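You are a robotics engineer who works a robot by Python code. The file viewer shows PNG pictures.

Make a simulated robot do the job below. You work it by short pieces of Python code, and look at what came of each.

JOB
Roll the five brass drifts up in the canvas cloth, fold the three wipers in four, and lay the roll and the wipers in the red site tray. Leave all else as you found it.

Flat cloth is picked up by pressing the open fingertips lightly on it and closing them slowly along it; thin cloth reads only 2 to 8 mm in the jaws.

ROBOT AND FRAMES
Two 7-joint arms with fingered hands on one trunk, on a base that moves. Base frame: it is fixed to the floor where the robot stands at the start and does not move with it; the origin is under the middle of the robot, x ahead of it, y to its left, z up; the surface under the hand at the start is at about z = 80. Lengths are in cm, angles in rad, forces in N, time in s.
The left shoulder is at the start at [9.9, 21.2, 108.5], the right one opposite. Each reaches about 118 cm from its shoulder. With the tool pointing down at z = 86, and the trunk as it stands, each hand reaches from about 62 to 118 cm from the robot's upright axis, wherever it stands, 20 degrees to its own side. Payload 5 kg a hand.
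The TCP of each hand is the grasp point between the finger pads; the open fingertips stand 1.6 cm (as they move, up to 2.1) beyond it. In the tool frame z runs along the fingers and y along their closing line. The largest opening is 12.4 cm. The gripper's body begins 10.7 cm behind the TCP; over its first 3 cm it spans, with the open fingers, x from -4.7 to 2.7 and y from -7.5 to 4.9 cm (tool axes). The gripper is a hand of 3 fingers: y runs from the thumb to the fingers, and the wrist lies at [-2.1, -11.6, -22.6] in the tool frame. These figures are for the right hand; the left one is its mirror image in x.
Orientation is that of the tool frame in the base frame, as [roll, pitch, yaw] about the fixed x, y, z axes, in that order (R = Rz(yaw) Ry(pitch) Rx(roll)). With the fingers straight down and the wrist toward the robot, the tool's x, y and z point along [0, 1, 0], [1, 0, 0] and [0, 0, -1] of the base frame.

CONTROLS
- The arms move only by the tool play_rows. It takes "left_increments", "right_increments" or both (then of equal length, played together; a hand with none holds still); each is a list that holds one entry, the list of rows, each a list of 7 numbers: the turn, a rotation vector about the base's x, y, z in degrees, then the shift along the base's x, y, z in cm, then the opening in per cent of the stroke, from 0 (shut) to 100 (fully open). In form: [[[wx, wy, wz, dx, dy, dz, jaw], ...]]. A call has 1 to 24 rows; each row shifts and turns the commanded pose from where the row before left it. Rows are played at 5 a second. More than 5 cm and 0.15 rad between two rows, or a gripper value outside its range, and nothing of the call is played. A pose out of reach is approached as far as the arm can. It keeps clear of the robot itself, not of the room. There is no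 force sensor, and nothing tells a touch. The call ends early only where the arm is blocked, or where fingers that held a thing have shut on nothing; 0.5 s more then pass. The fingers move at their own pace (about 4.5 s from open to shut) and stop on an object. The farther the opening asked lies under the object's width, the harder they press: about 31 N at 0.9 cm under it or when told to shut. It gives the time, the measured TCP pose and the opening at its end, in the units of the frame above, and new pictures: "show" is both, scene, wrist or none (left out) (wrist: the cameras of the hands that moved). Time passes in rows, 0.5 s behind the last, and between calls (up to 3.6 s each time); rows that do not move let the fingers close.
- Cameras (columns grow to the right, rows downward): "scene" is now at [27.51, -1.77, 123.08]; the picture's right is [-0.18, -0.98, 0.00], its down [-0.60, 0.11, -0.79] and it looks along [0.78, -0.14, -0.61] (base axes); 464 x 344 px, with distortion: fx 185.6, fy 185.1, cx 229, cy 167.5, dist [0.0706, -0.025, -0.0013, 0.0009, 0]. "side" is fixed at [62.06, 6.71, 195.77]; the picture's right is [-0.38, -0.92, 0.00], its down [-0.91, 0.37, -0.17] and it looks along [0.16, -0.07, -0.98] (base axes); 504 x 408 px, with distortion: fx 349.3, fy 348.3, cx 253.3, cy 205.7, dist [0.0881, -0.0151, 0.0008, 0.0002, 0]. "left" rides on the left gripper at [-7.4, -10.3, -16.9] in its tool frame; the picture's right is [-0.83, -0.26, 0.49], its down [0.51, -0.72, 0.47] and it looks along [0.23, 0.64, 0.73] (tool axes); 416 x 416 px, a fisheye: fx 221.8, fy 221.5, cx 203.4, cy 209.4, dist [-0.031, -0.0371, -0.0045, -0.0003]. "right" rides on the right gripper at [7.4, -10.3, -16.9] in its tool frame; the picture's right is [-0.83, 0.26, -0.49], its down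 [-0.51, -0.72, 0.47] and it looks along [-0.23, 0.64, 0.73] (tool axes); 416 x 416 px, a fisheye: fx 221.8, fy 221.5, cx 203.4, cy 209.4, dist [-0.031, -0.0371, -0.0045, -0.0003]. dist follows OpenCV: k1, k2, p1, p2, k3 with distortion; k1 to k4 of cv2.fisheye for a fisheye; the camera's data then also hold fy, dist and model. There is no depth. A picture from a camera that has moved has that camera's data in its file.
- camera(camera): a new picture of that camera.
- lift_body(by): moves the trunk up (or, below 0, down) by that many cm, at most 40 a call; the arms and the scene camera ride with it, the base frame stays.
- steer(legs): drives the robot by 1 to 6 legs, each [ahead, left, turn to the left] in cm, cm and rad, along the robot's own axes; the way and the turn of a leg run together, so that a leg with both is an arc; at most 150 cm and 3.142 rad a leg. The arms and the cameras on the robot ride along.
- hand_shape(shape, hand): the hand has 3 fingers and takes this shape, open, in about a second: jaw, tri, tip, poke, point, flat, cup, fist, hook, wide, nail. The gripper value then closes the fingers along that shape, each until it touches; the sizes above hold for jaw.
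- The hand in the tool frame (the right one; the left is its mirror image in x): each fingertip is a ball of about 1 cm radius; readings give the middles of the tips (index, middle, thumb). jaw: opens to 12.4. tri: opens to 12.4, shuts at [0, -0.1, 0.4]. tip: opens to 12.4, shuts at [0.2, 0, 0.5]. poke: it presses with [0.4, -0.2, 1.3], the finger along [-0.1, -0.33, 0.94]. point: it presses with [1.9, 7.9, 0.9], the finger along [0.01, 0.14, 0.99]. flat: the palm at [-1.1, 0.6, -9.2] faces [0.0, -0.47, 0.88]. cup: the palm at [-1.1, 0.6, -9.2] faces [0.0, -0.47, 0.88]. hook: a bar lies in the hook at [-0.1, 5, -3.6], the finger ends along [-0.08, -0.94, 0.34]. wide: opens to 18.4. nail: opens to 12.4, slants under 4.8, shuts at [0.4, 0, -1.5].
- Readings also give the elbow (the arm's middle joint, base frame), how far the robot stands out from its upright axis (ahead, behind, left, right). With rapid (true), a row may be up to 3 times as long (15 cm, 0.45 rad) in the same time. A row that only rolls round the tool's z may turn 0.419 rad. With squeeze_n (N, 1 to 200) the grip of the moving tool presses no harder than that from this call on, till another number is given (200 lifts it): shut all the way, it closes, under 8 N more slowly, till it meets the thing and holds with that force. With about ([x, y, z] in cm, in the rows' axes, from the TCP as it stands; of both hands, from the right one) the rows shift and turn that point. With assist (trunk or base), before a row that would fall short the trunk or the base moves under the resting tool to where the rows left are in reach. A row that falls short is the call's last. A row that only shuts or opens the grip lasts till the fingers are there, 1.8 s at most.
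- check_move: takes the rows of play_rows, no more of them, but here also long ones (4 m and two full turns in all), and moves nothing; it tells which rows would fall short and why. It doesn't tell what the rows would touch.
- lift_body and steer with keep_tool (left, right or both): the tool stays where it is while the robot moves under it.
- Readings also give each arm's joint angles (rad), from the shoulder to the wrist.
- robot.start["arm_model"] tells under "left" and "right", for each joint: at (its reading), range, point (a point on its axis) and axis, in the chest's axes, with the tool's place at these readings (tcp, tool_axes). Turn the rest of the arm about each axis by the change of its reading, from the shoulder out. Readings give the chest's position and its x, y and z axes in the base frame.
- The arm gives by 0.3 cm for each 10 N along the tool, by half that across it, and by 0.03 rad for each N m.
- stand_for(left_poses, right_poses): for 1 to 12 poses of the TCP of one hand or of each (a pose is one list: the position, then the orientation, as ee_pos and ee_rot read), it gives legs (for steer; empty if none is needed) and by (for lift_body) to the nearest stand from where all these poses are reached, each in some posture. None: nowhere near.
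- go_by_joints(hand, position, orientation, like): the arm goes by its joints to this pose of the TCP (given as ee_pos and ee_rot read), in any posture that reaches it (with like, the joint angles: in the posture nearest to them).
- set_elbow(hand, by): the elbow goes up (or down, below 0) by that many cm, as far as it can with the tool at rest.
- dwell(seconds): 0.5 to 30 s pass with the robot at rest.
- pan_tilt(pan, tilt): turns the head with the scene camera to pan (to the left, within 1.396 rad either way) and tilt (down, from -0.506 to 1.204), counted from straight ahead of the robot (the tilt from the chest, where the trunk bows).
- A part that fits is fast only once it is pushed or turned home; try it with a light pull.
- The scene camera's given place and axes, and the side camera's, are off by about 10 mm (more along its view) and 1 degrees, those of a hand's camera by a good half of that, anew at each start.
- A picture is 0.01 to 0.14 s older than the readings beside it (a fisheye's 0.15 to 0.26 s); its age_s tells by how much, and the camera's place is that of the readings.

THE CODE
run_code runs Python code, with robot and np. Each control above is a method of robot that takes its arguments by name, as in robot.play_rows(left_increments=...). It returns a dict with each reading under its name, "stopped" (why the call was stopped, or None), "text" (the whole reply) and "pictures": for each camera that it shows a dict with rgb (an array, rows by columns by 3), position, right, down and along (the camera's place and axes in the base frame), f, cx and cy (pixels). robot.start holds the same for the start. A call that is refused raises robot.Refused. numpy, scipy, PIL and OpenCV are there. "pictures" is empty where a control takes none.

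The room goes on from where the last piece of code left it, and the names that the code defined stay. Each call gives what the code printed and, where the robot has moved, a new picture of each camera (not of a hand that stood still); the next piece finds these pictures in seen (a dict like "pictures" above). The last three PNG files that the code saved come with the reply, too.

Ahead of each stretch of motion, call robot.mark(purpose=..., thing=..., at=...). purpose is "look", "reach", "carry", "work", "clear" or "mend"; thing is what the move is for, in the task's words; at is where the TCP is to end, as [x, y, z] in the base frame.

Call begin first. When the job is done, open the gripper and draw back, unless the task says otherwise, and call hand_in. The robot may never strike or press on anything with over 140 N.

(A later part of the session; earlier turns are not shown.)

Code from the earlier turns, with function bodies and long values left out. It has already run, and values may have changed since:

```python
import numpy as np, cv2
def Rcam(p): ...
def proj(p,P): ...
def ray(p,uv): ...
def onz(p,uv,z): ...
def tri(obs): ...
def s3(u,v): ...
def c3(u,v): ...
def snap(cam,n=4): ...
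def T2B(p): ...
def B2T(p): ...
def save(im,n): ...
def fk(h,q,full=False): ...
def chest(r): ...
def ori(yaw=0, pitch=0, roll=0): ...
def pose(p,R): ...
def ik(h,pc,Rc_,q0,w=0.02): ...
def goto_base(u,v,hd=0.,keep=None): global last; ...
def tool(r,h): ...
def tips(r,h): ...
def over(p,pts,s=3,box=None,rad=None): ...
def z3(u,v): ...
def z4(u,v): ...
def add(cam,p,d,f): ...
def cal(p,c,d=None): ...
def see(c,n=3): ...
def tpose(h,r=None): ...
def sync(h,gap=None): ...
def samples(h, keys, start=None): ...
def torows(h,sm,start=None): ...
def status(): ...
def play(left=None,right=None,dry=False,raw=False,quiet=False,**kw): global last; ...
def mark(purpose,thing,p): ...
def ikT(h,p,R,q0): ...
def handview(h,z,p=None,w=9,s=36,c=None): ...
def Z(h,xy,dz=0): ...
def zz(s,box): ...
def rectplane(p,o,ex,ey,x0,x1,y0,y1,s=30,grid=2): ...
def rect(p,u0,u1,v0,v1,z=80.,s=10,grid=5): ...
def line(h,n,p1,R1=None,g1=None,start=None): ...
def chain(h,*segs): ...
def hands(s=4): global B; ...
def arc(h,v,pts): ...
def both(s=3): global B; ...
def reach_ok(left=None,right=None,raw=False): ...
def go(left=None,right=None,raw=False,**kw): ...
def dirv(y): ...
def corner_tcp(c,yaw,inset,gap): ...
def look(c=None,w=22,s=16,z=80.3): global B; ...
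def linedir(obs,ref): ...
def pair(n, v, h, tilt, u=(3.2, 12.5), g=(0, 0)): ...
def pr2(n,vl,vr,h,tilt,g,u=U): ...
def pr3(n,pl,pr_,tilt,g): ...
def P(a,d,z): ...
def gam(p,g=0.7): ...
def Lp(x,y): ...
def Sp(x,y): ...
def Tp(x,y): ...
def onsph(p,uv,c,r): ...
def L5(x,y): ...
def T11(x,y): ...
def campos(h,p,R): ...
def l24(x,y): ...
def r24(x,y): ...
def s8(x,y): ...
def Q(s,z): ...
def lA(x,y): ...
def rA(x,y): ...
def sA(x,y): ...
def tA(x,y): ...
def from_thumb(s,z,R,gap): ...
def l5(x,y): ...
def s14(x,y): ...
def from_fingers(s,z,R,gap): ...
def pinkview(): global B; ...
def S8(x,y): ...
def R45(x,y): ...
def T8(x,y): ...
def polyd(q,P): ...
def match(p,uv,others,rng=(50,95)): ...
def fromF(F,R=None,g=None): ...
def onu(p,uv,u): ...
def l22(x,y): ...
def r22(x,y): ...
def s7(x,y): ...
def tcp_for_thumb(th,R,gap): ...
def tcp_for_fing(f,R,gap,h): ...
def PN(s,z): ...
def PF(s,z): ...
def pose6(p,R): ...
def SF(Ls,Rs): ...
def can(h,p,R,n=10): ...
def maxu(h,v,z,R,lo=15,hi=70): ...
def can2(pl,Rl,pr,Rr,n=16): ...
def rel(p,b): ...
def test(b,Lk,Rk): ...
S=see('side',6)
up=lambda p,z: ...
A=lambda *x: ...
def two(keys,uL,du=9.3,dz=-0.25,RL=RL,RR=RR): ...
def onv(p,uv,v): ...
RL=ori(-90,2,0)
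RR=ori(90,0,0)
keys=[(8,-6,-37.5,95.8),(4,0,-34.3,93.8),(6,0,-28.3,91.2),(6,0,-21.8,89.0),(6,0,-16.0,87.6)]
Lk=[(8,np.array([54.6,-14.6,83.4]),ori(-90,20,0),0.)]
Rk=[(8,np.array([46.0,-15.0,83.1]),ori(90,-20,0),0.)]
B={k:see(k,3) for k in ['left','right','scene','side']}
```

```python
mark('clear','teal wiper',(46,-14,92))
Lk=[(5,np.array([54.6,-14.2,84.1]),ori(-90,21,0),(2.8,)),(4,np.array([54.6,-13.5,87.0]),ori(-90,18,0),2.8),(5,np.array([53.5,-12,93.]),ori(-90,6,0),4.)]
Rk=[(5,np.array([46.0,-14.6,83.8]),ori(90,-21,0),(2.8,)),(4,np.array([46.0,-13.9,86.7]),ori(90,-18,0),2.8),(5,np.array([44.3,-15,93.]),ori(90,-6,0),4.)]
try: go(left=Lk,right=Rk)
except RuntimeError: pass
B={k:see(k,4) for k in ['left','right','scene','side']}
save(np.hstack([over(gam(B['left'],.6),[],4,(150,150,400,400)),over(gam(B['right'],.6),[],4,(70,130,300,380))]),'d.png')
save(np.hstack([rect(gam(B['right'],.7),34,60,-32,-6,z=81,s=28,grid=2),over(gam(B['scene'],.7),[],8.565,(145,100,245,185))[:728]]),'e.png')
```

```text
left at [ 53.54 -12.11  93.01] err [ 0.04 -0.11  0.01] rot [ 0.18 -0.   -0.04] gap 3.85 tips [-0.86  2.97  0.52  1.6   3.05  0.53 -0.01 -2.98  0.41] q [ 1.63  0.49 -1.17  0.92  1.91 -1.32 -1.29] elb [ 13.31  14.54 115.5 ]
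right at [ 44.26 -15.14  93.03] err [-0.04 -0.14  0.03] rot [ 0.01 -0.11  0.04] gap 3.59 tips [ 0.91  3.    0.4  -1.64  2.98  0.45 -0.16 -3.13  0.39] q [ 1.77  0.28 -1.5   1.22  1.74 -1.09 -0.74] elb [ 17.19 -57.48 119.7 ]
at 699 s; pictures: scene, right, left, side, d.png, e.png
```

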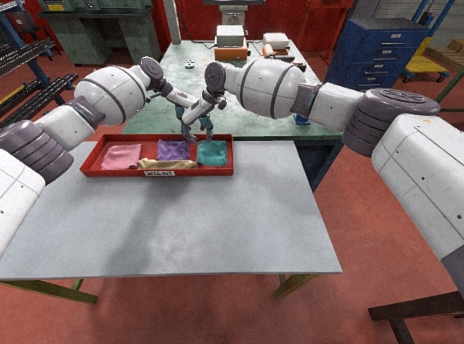

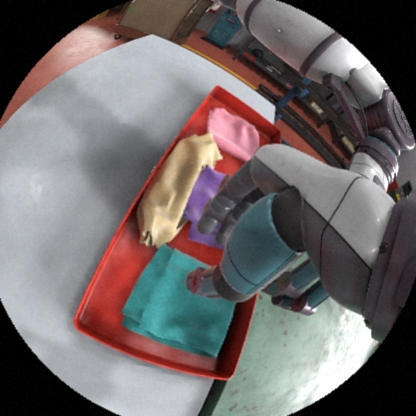

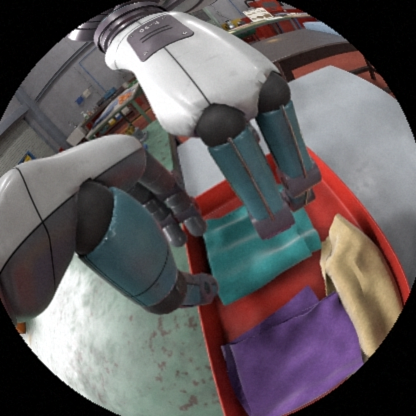

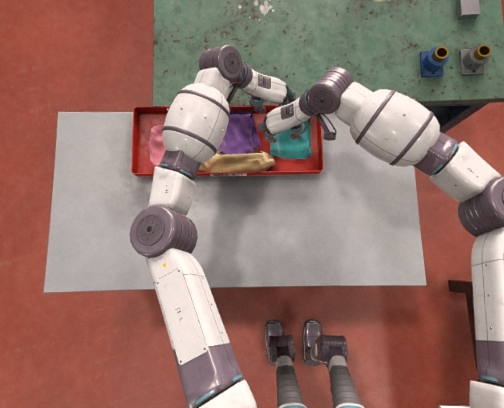

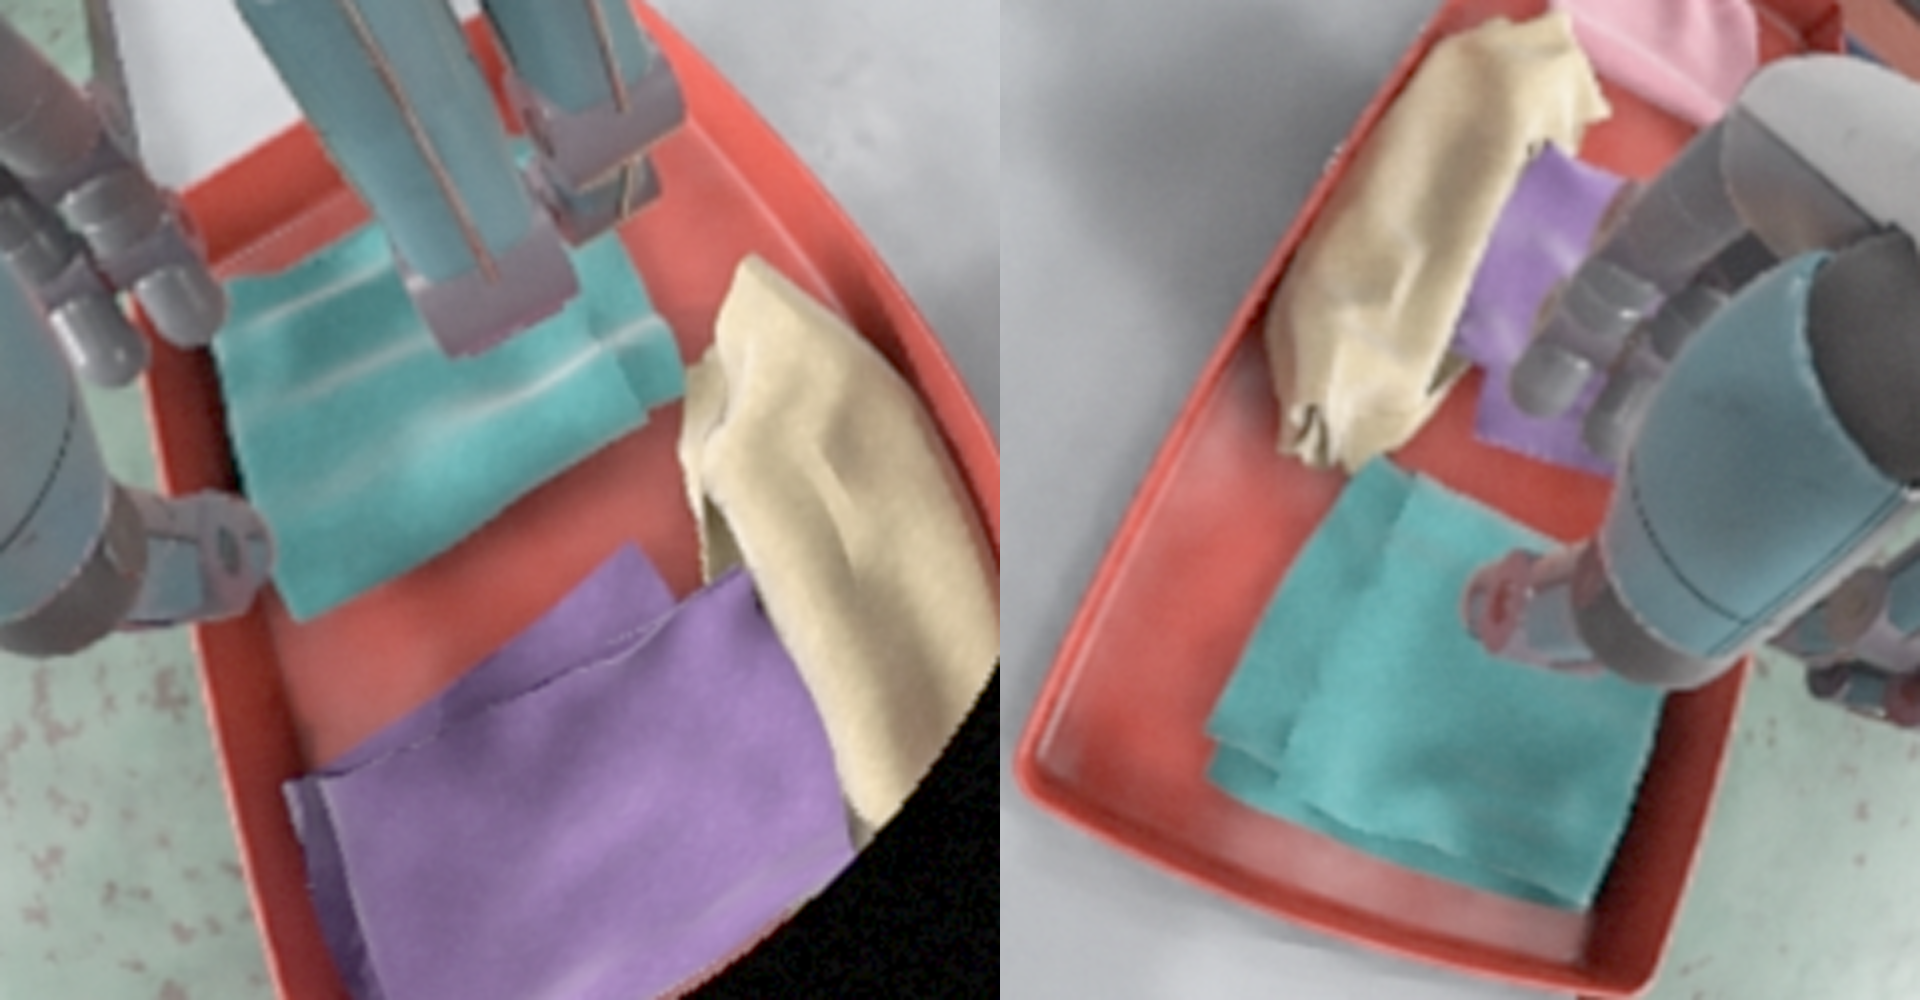

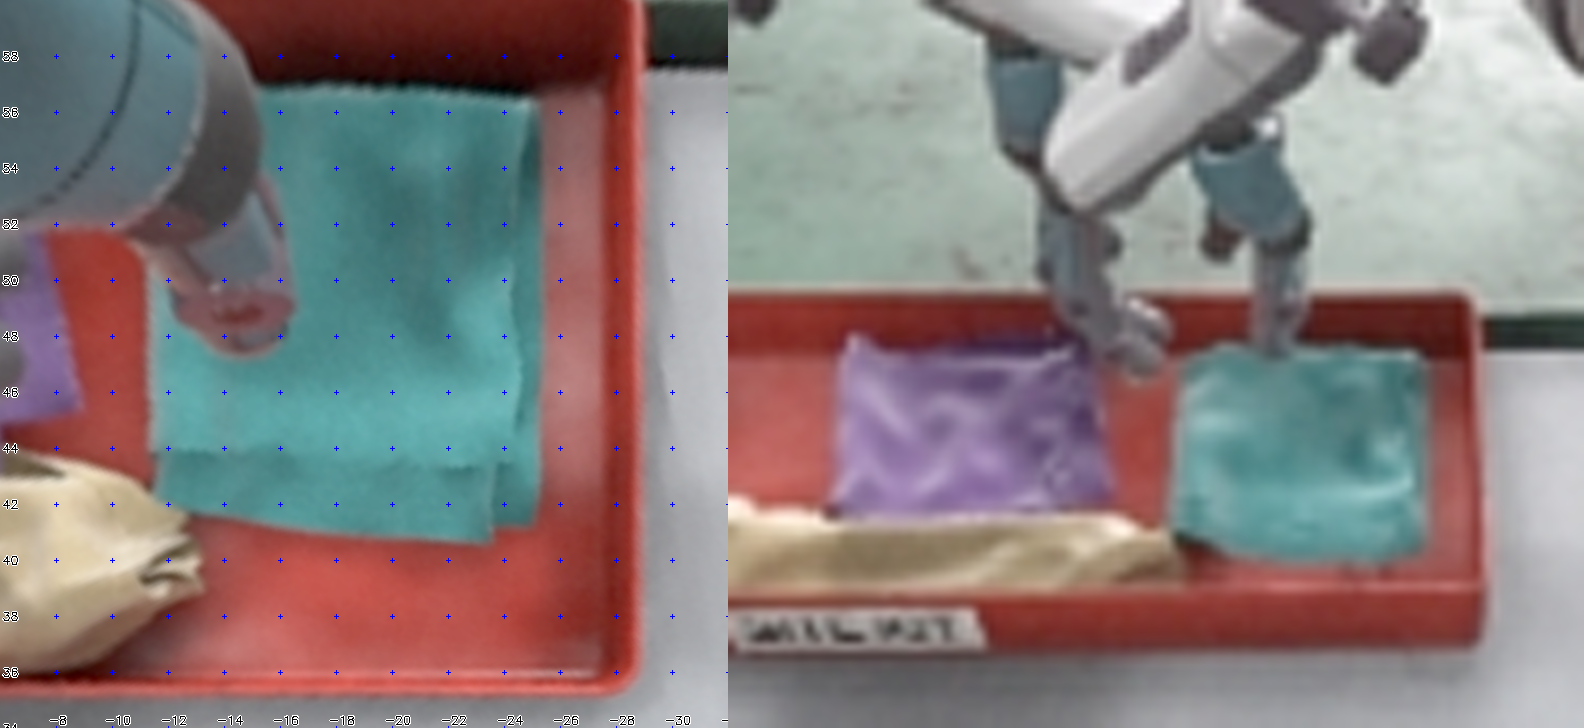

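```python
mark('clear','red site tray',(12,-50,102))
Rk=[(5,np.array([37,-26,97.]),ori(82,0,0),6.),(10,np.array([12,-50,102.]),ori(50,5,0),12.3)]
Lk=[(5,np.array([50,-8,97.]),ori(-86,4,0),6.),(10,np.array([14,-2,102.]),ori(-50,5,0),12.3)]
play(left=Lk,right=Rk,dry=True)
```

```text
left 15 rows, max step 5.21 0.063
right 15 rows, max step 4.67 0.057
every row is in reach
left fingertips at the last pose, as now bent (base frame): [[70.9, 3.8, 101.8], [73.3, 4.6, 101.8], [69.8, 9.8, 101.4]]
right fingertips at the last pose, as now bent (base frame): [[53.7, -34.6, 101.8], [54.9, -36.8, 101.7], [48.8, -38.4, 101.3]]
at 699 s; pictures: scene, side
```

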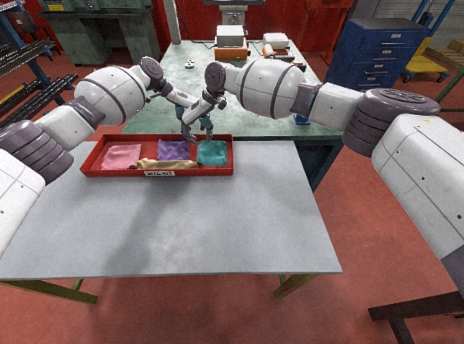

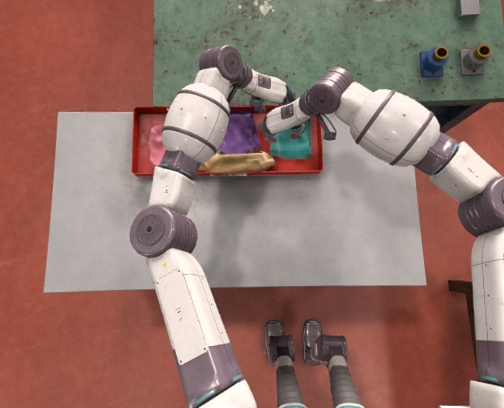

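```python
B={k:see(k,6) for k in ['left','right','scene','side']}
save(np.hstack([rect(gam(B['left'],.7),40,62,-12,10,z=81.2,s=36,grid=2),over(gam(B['scene'],.7),[],15.84,(150,125,200,175))[:792]]),'f.png')
```

```text
at 699 s; pictures: f.png
```

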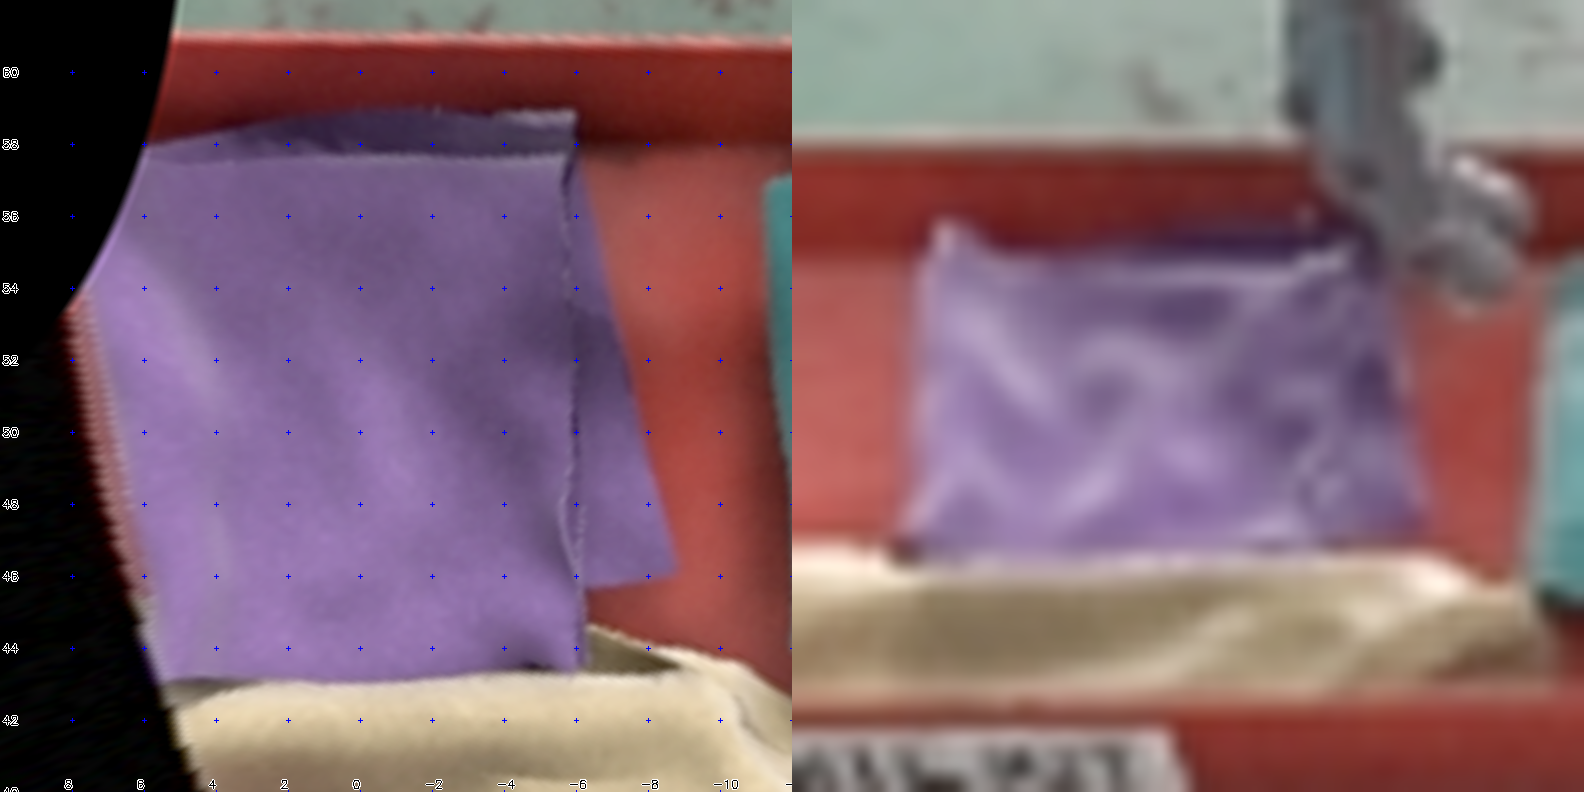

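```python
Rk=[(5,np.array([37,-26,97.]),ori(82,0,0),6.),(12,np.array([12,-50,102.]),ori(50,5,0),12.3)]
Lk=[(5,np.array([50,-8,97.]),ori(-86,4,0),6.),(12,np.array([14,-2,102.]),ori(-50,5,0),12.3)]
go(left=Lk,right=Rk)
B={k:see(k,6) for k in ['left','right','scene','side']}
save(rect(B['side'],30,63,-34,38,z=81,s=22,grid=5),'a.png')
save(over(B['scene'],[],9,(70,125,245,185)),'b.png')
save(np.hstack([over(B['left'],[],2.2,(0,0,416,416)),over(B['right'],[],2.2,(0,0,416,416))]),'c.png')
```

```text
left at [ 14.03  -2.1  102.04] err [ 0.03 -0.1   0.04] rot [-0.07  0.24 -0.16] gap 11.86 tips [-0.89  6.96  0.38  1.58  7.08  0.55 -0.01 -7.15  0.17] q [ 1.46  1.51 -1.19  2.43  1.41 -0.78  0.07] elb [-22.33  42.6  126.68]
right at [ 11.99 -50.1  102.  ] err [-0.01 -0.1   0.  ] rot [0.04 0.19 0.17] gap 11.77 tips [ 0.87  6.8   0.51 -1.6   7.13  0.46 -0.02 -7.22  0.23] q [ 1.71  1.54 -1.45  2.47  1.4  -0.76  0.08] elb [-24.12 -94.98 127.59]
at 703 s; pictures: scene, right, left, side, a.png, b.png, c.png
```

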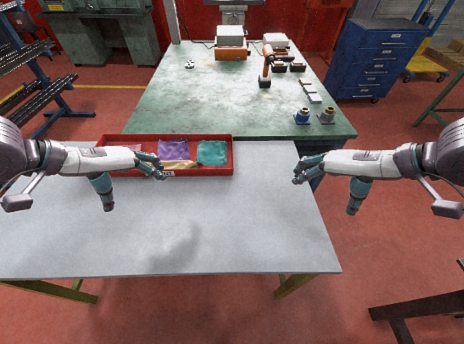

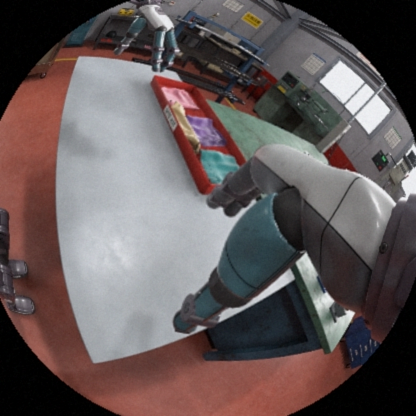

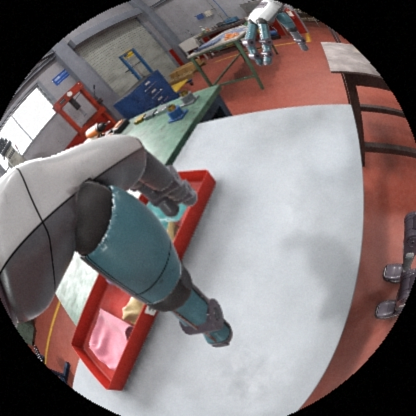

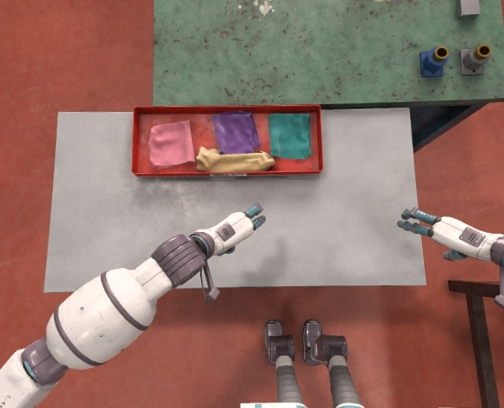

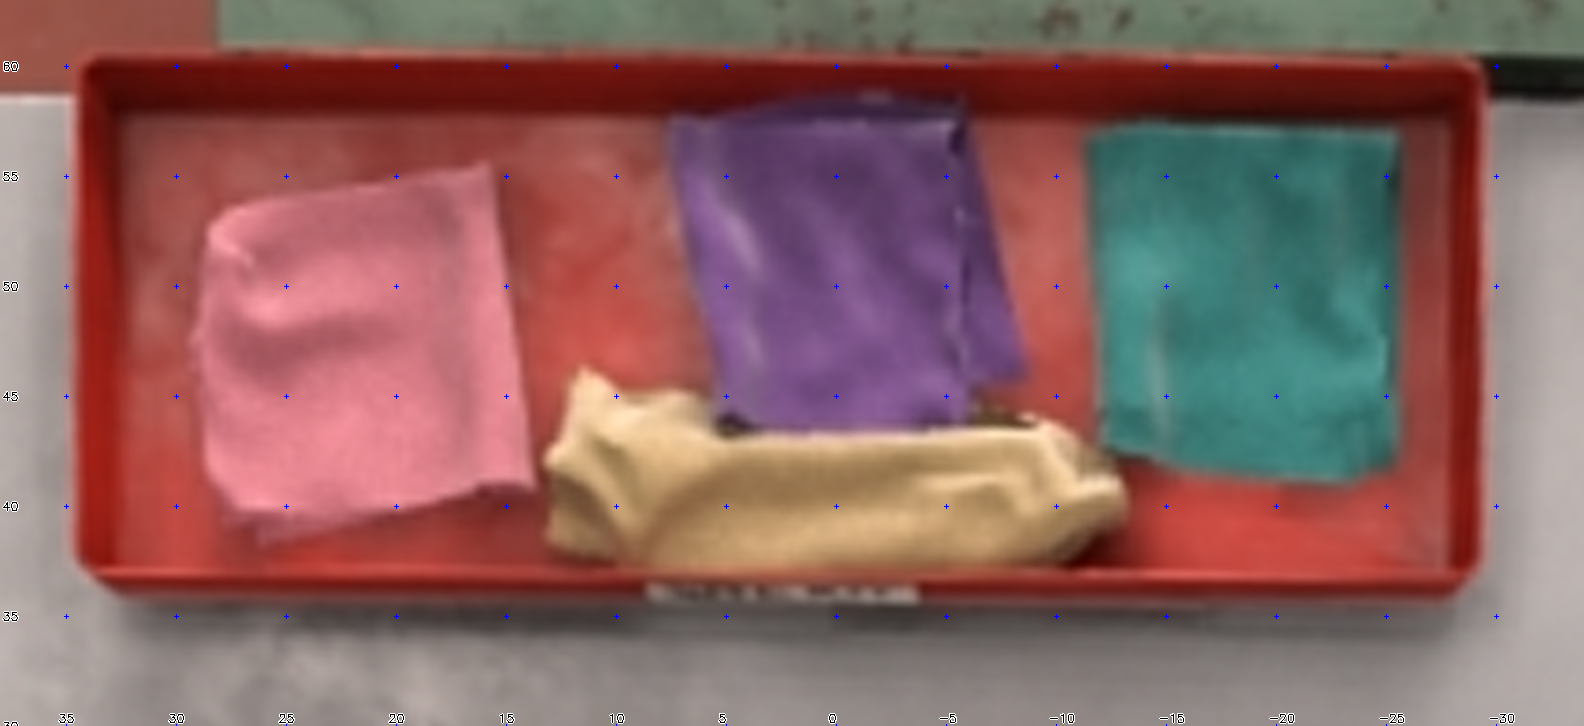

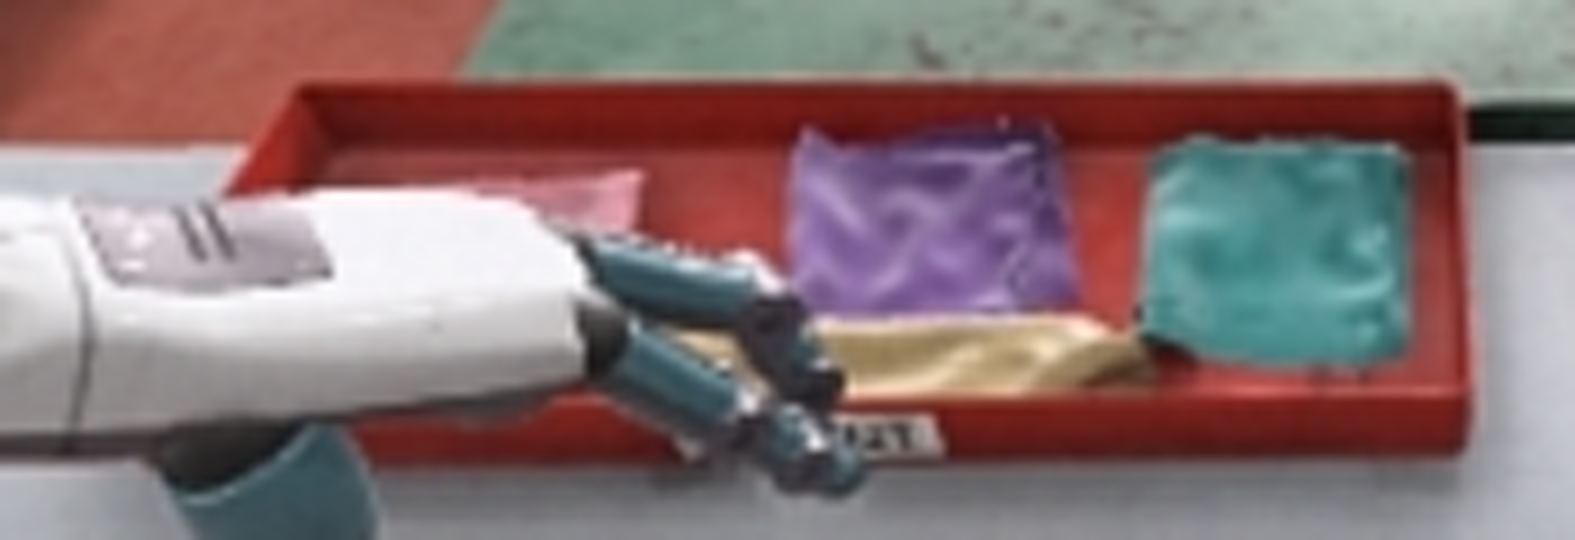

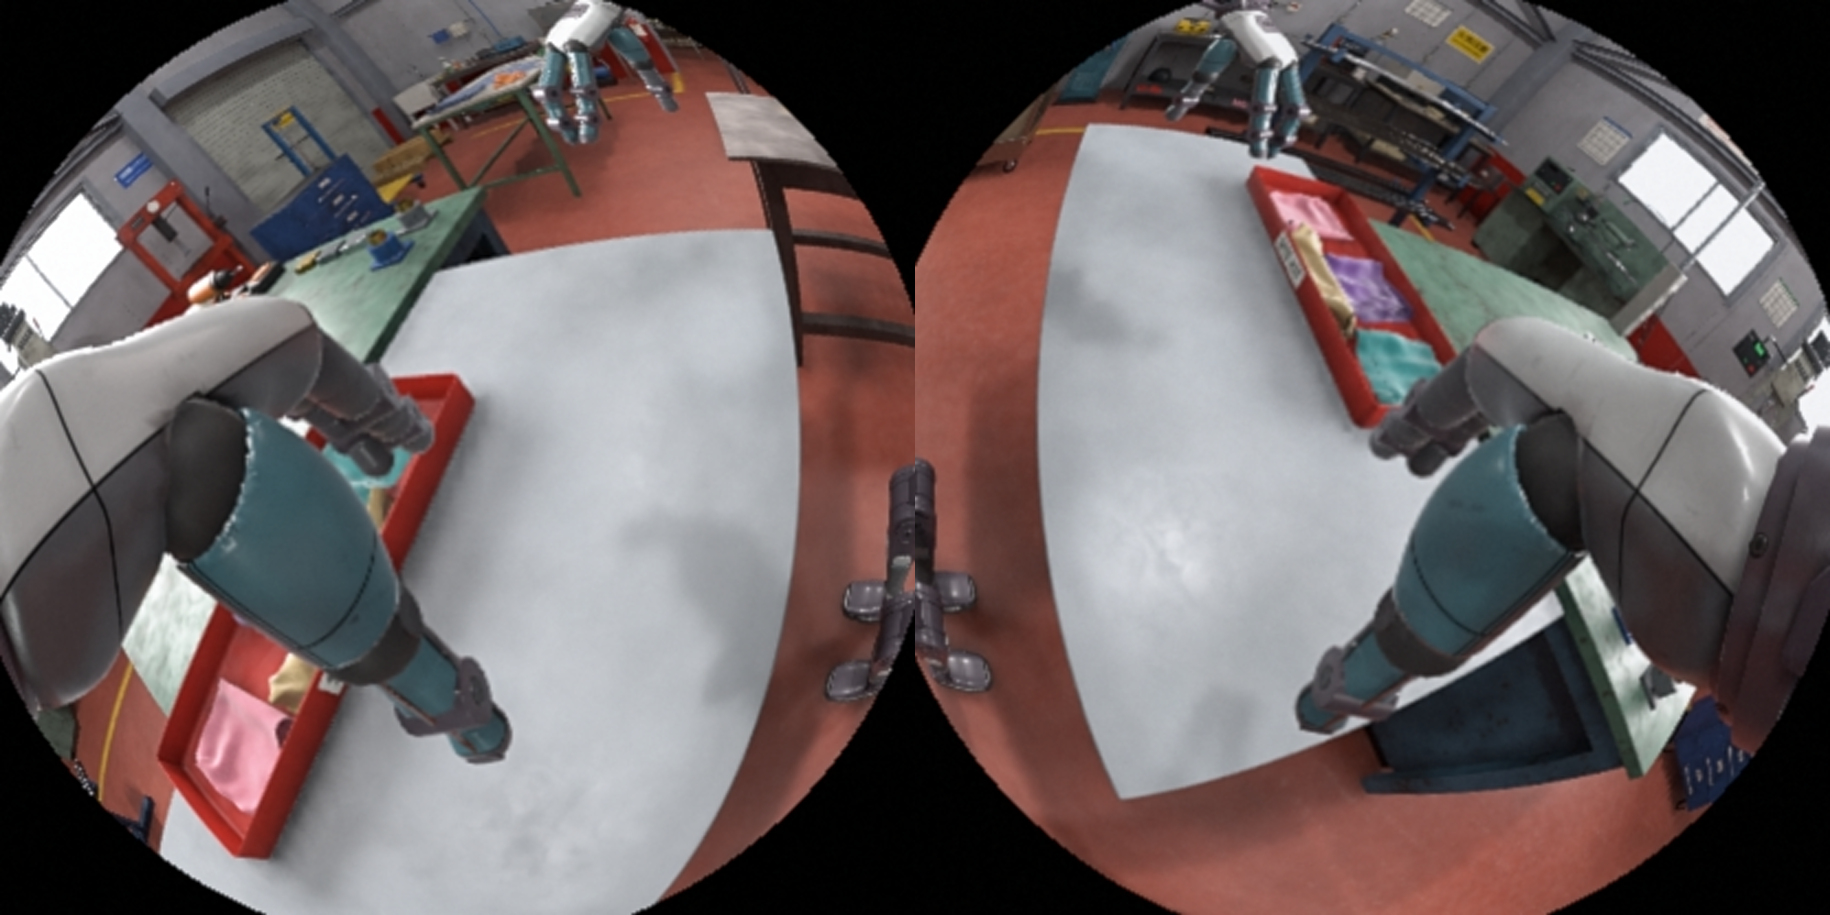

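```python
S0=robot.start['pictures']['side']['rgb'] if 'side' in robot.start.get('pictures',{}) else S['rgb']
S1=B['side']['rgb']
f=lambda im: cv2.resize(im[0:300],None,fx=1.8,fy=1.8,interpolation=cv2.INTER_CUBIC)
save(np.hstack([f(S0),f(S1)]),'g.png')
g=lambda im,b: cv2.cvtColor(im[b[1]:b[3],b[0]:b[2]],cv2.COLOR_RGB2GRAY).astype(np.float32)
for name,b in [('tray left end',(122,98,146,184)),('tray right end',(312,98,334,184)),('bench items',(410,35,500,85))]:
    print(name,np.round(cv2.phaseCorrelate(g(S0,b),g(S1,b))[0],2),'px')
```

```text
tray left end [-0.11  0.  ] px
tray right end [0.03 0.01] px
bench items [0.03 0.02] px
at 703 s; pictures: g.png
```

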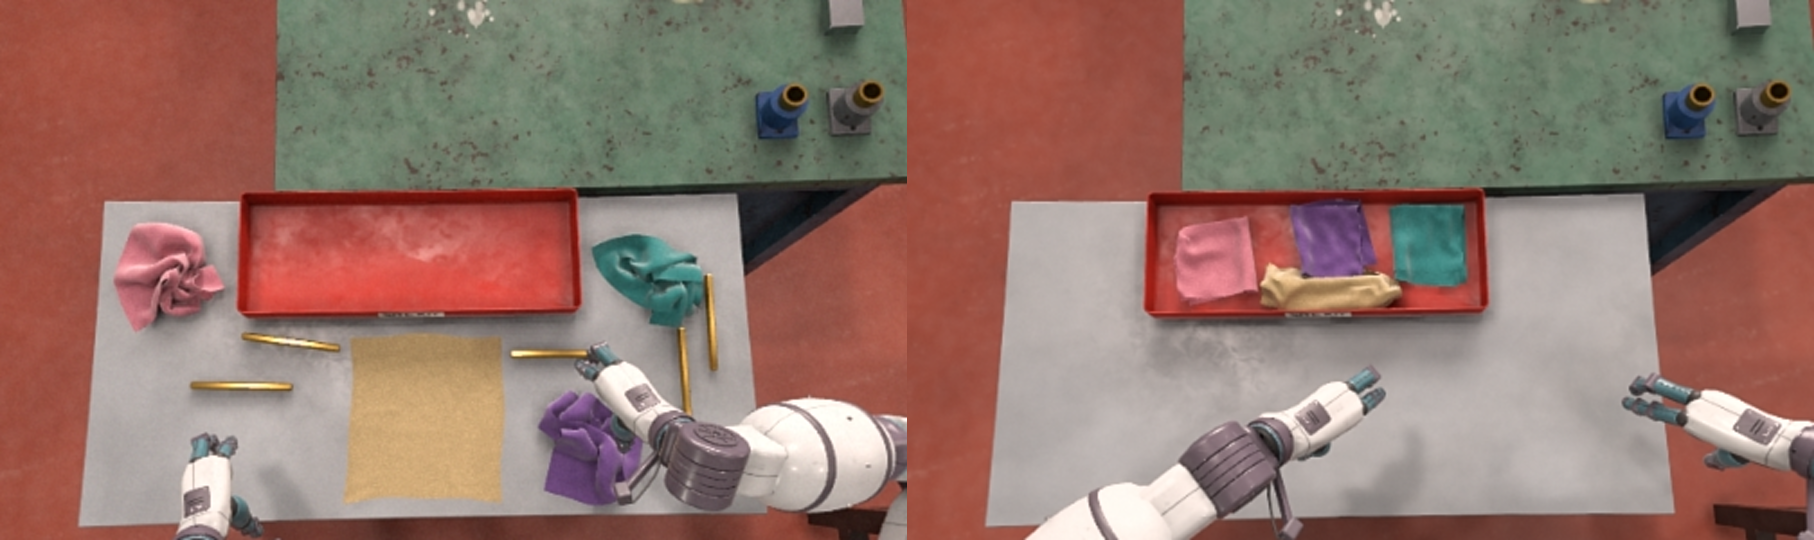

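Request:
hand_in()

```text
Handed in.
```

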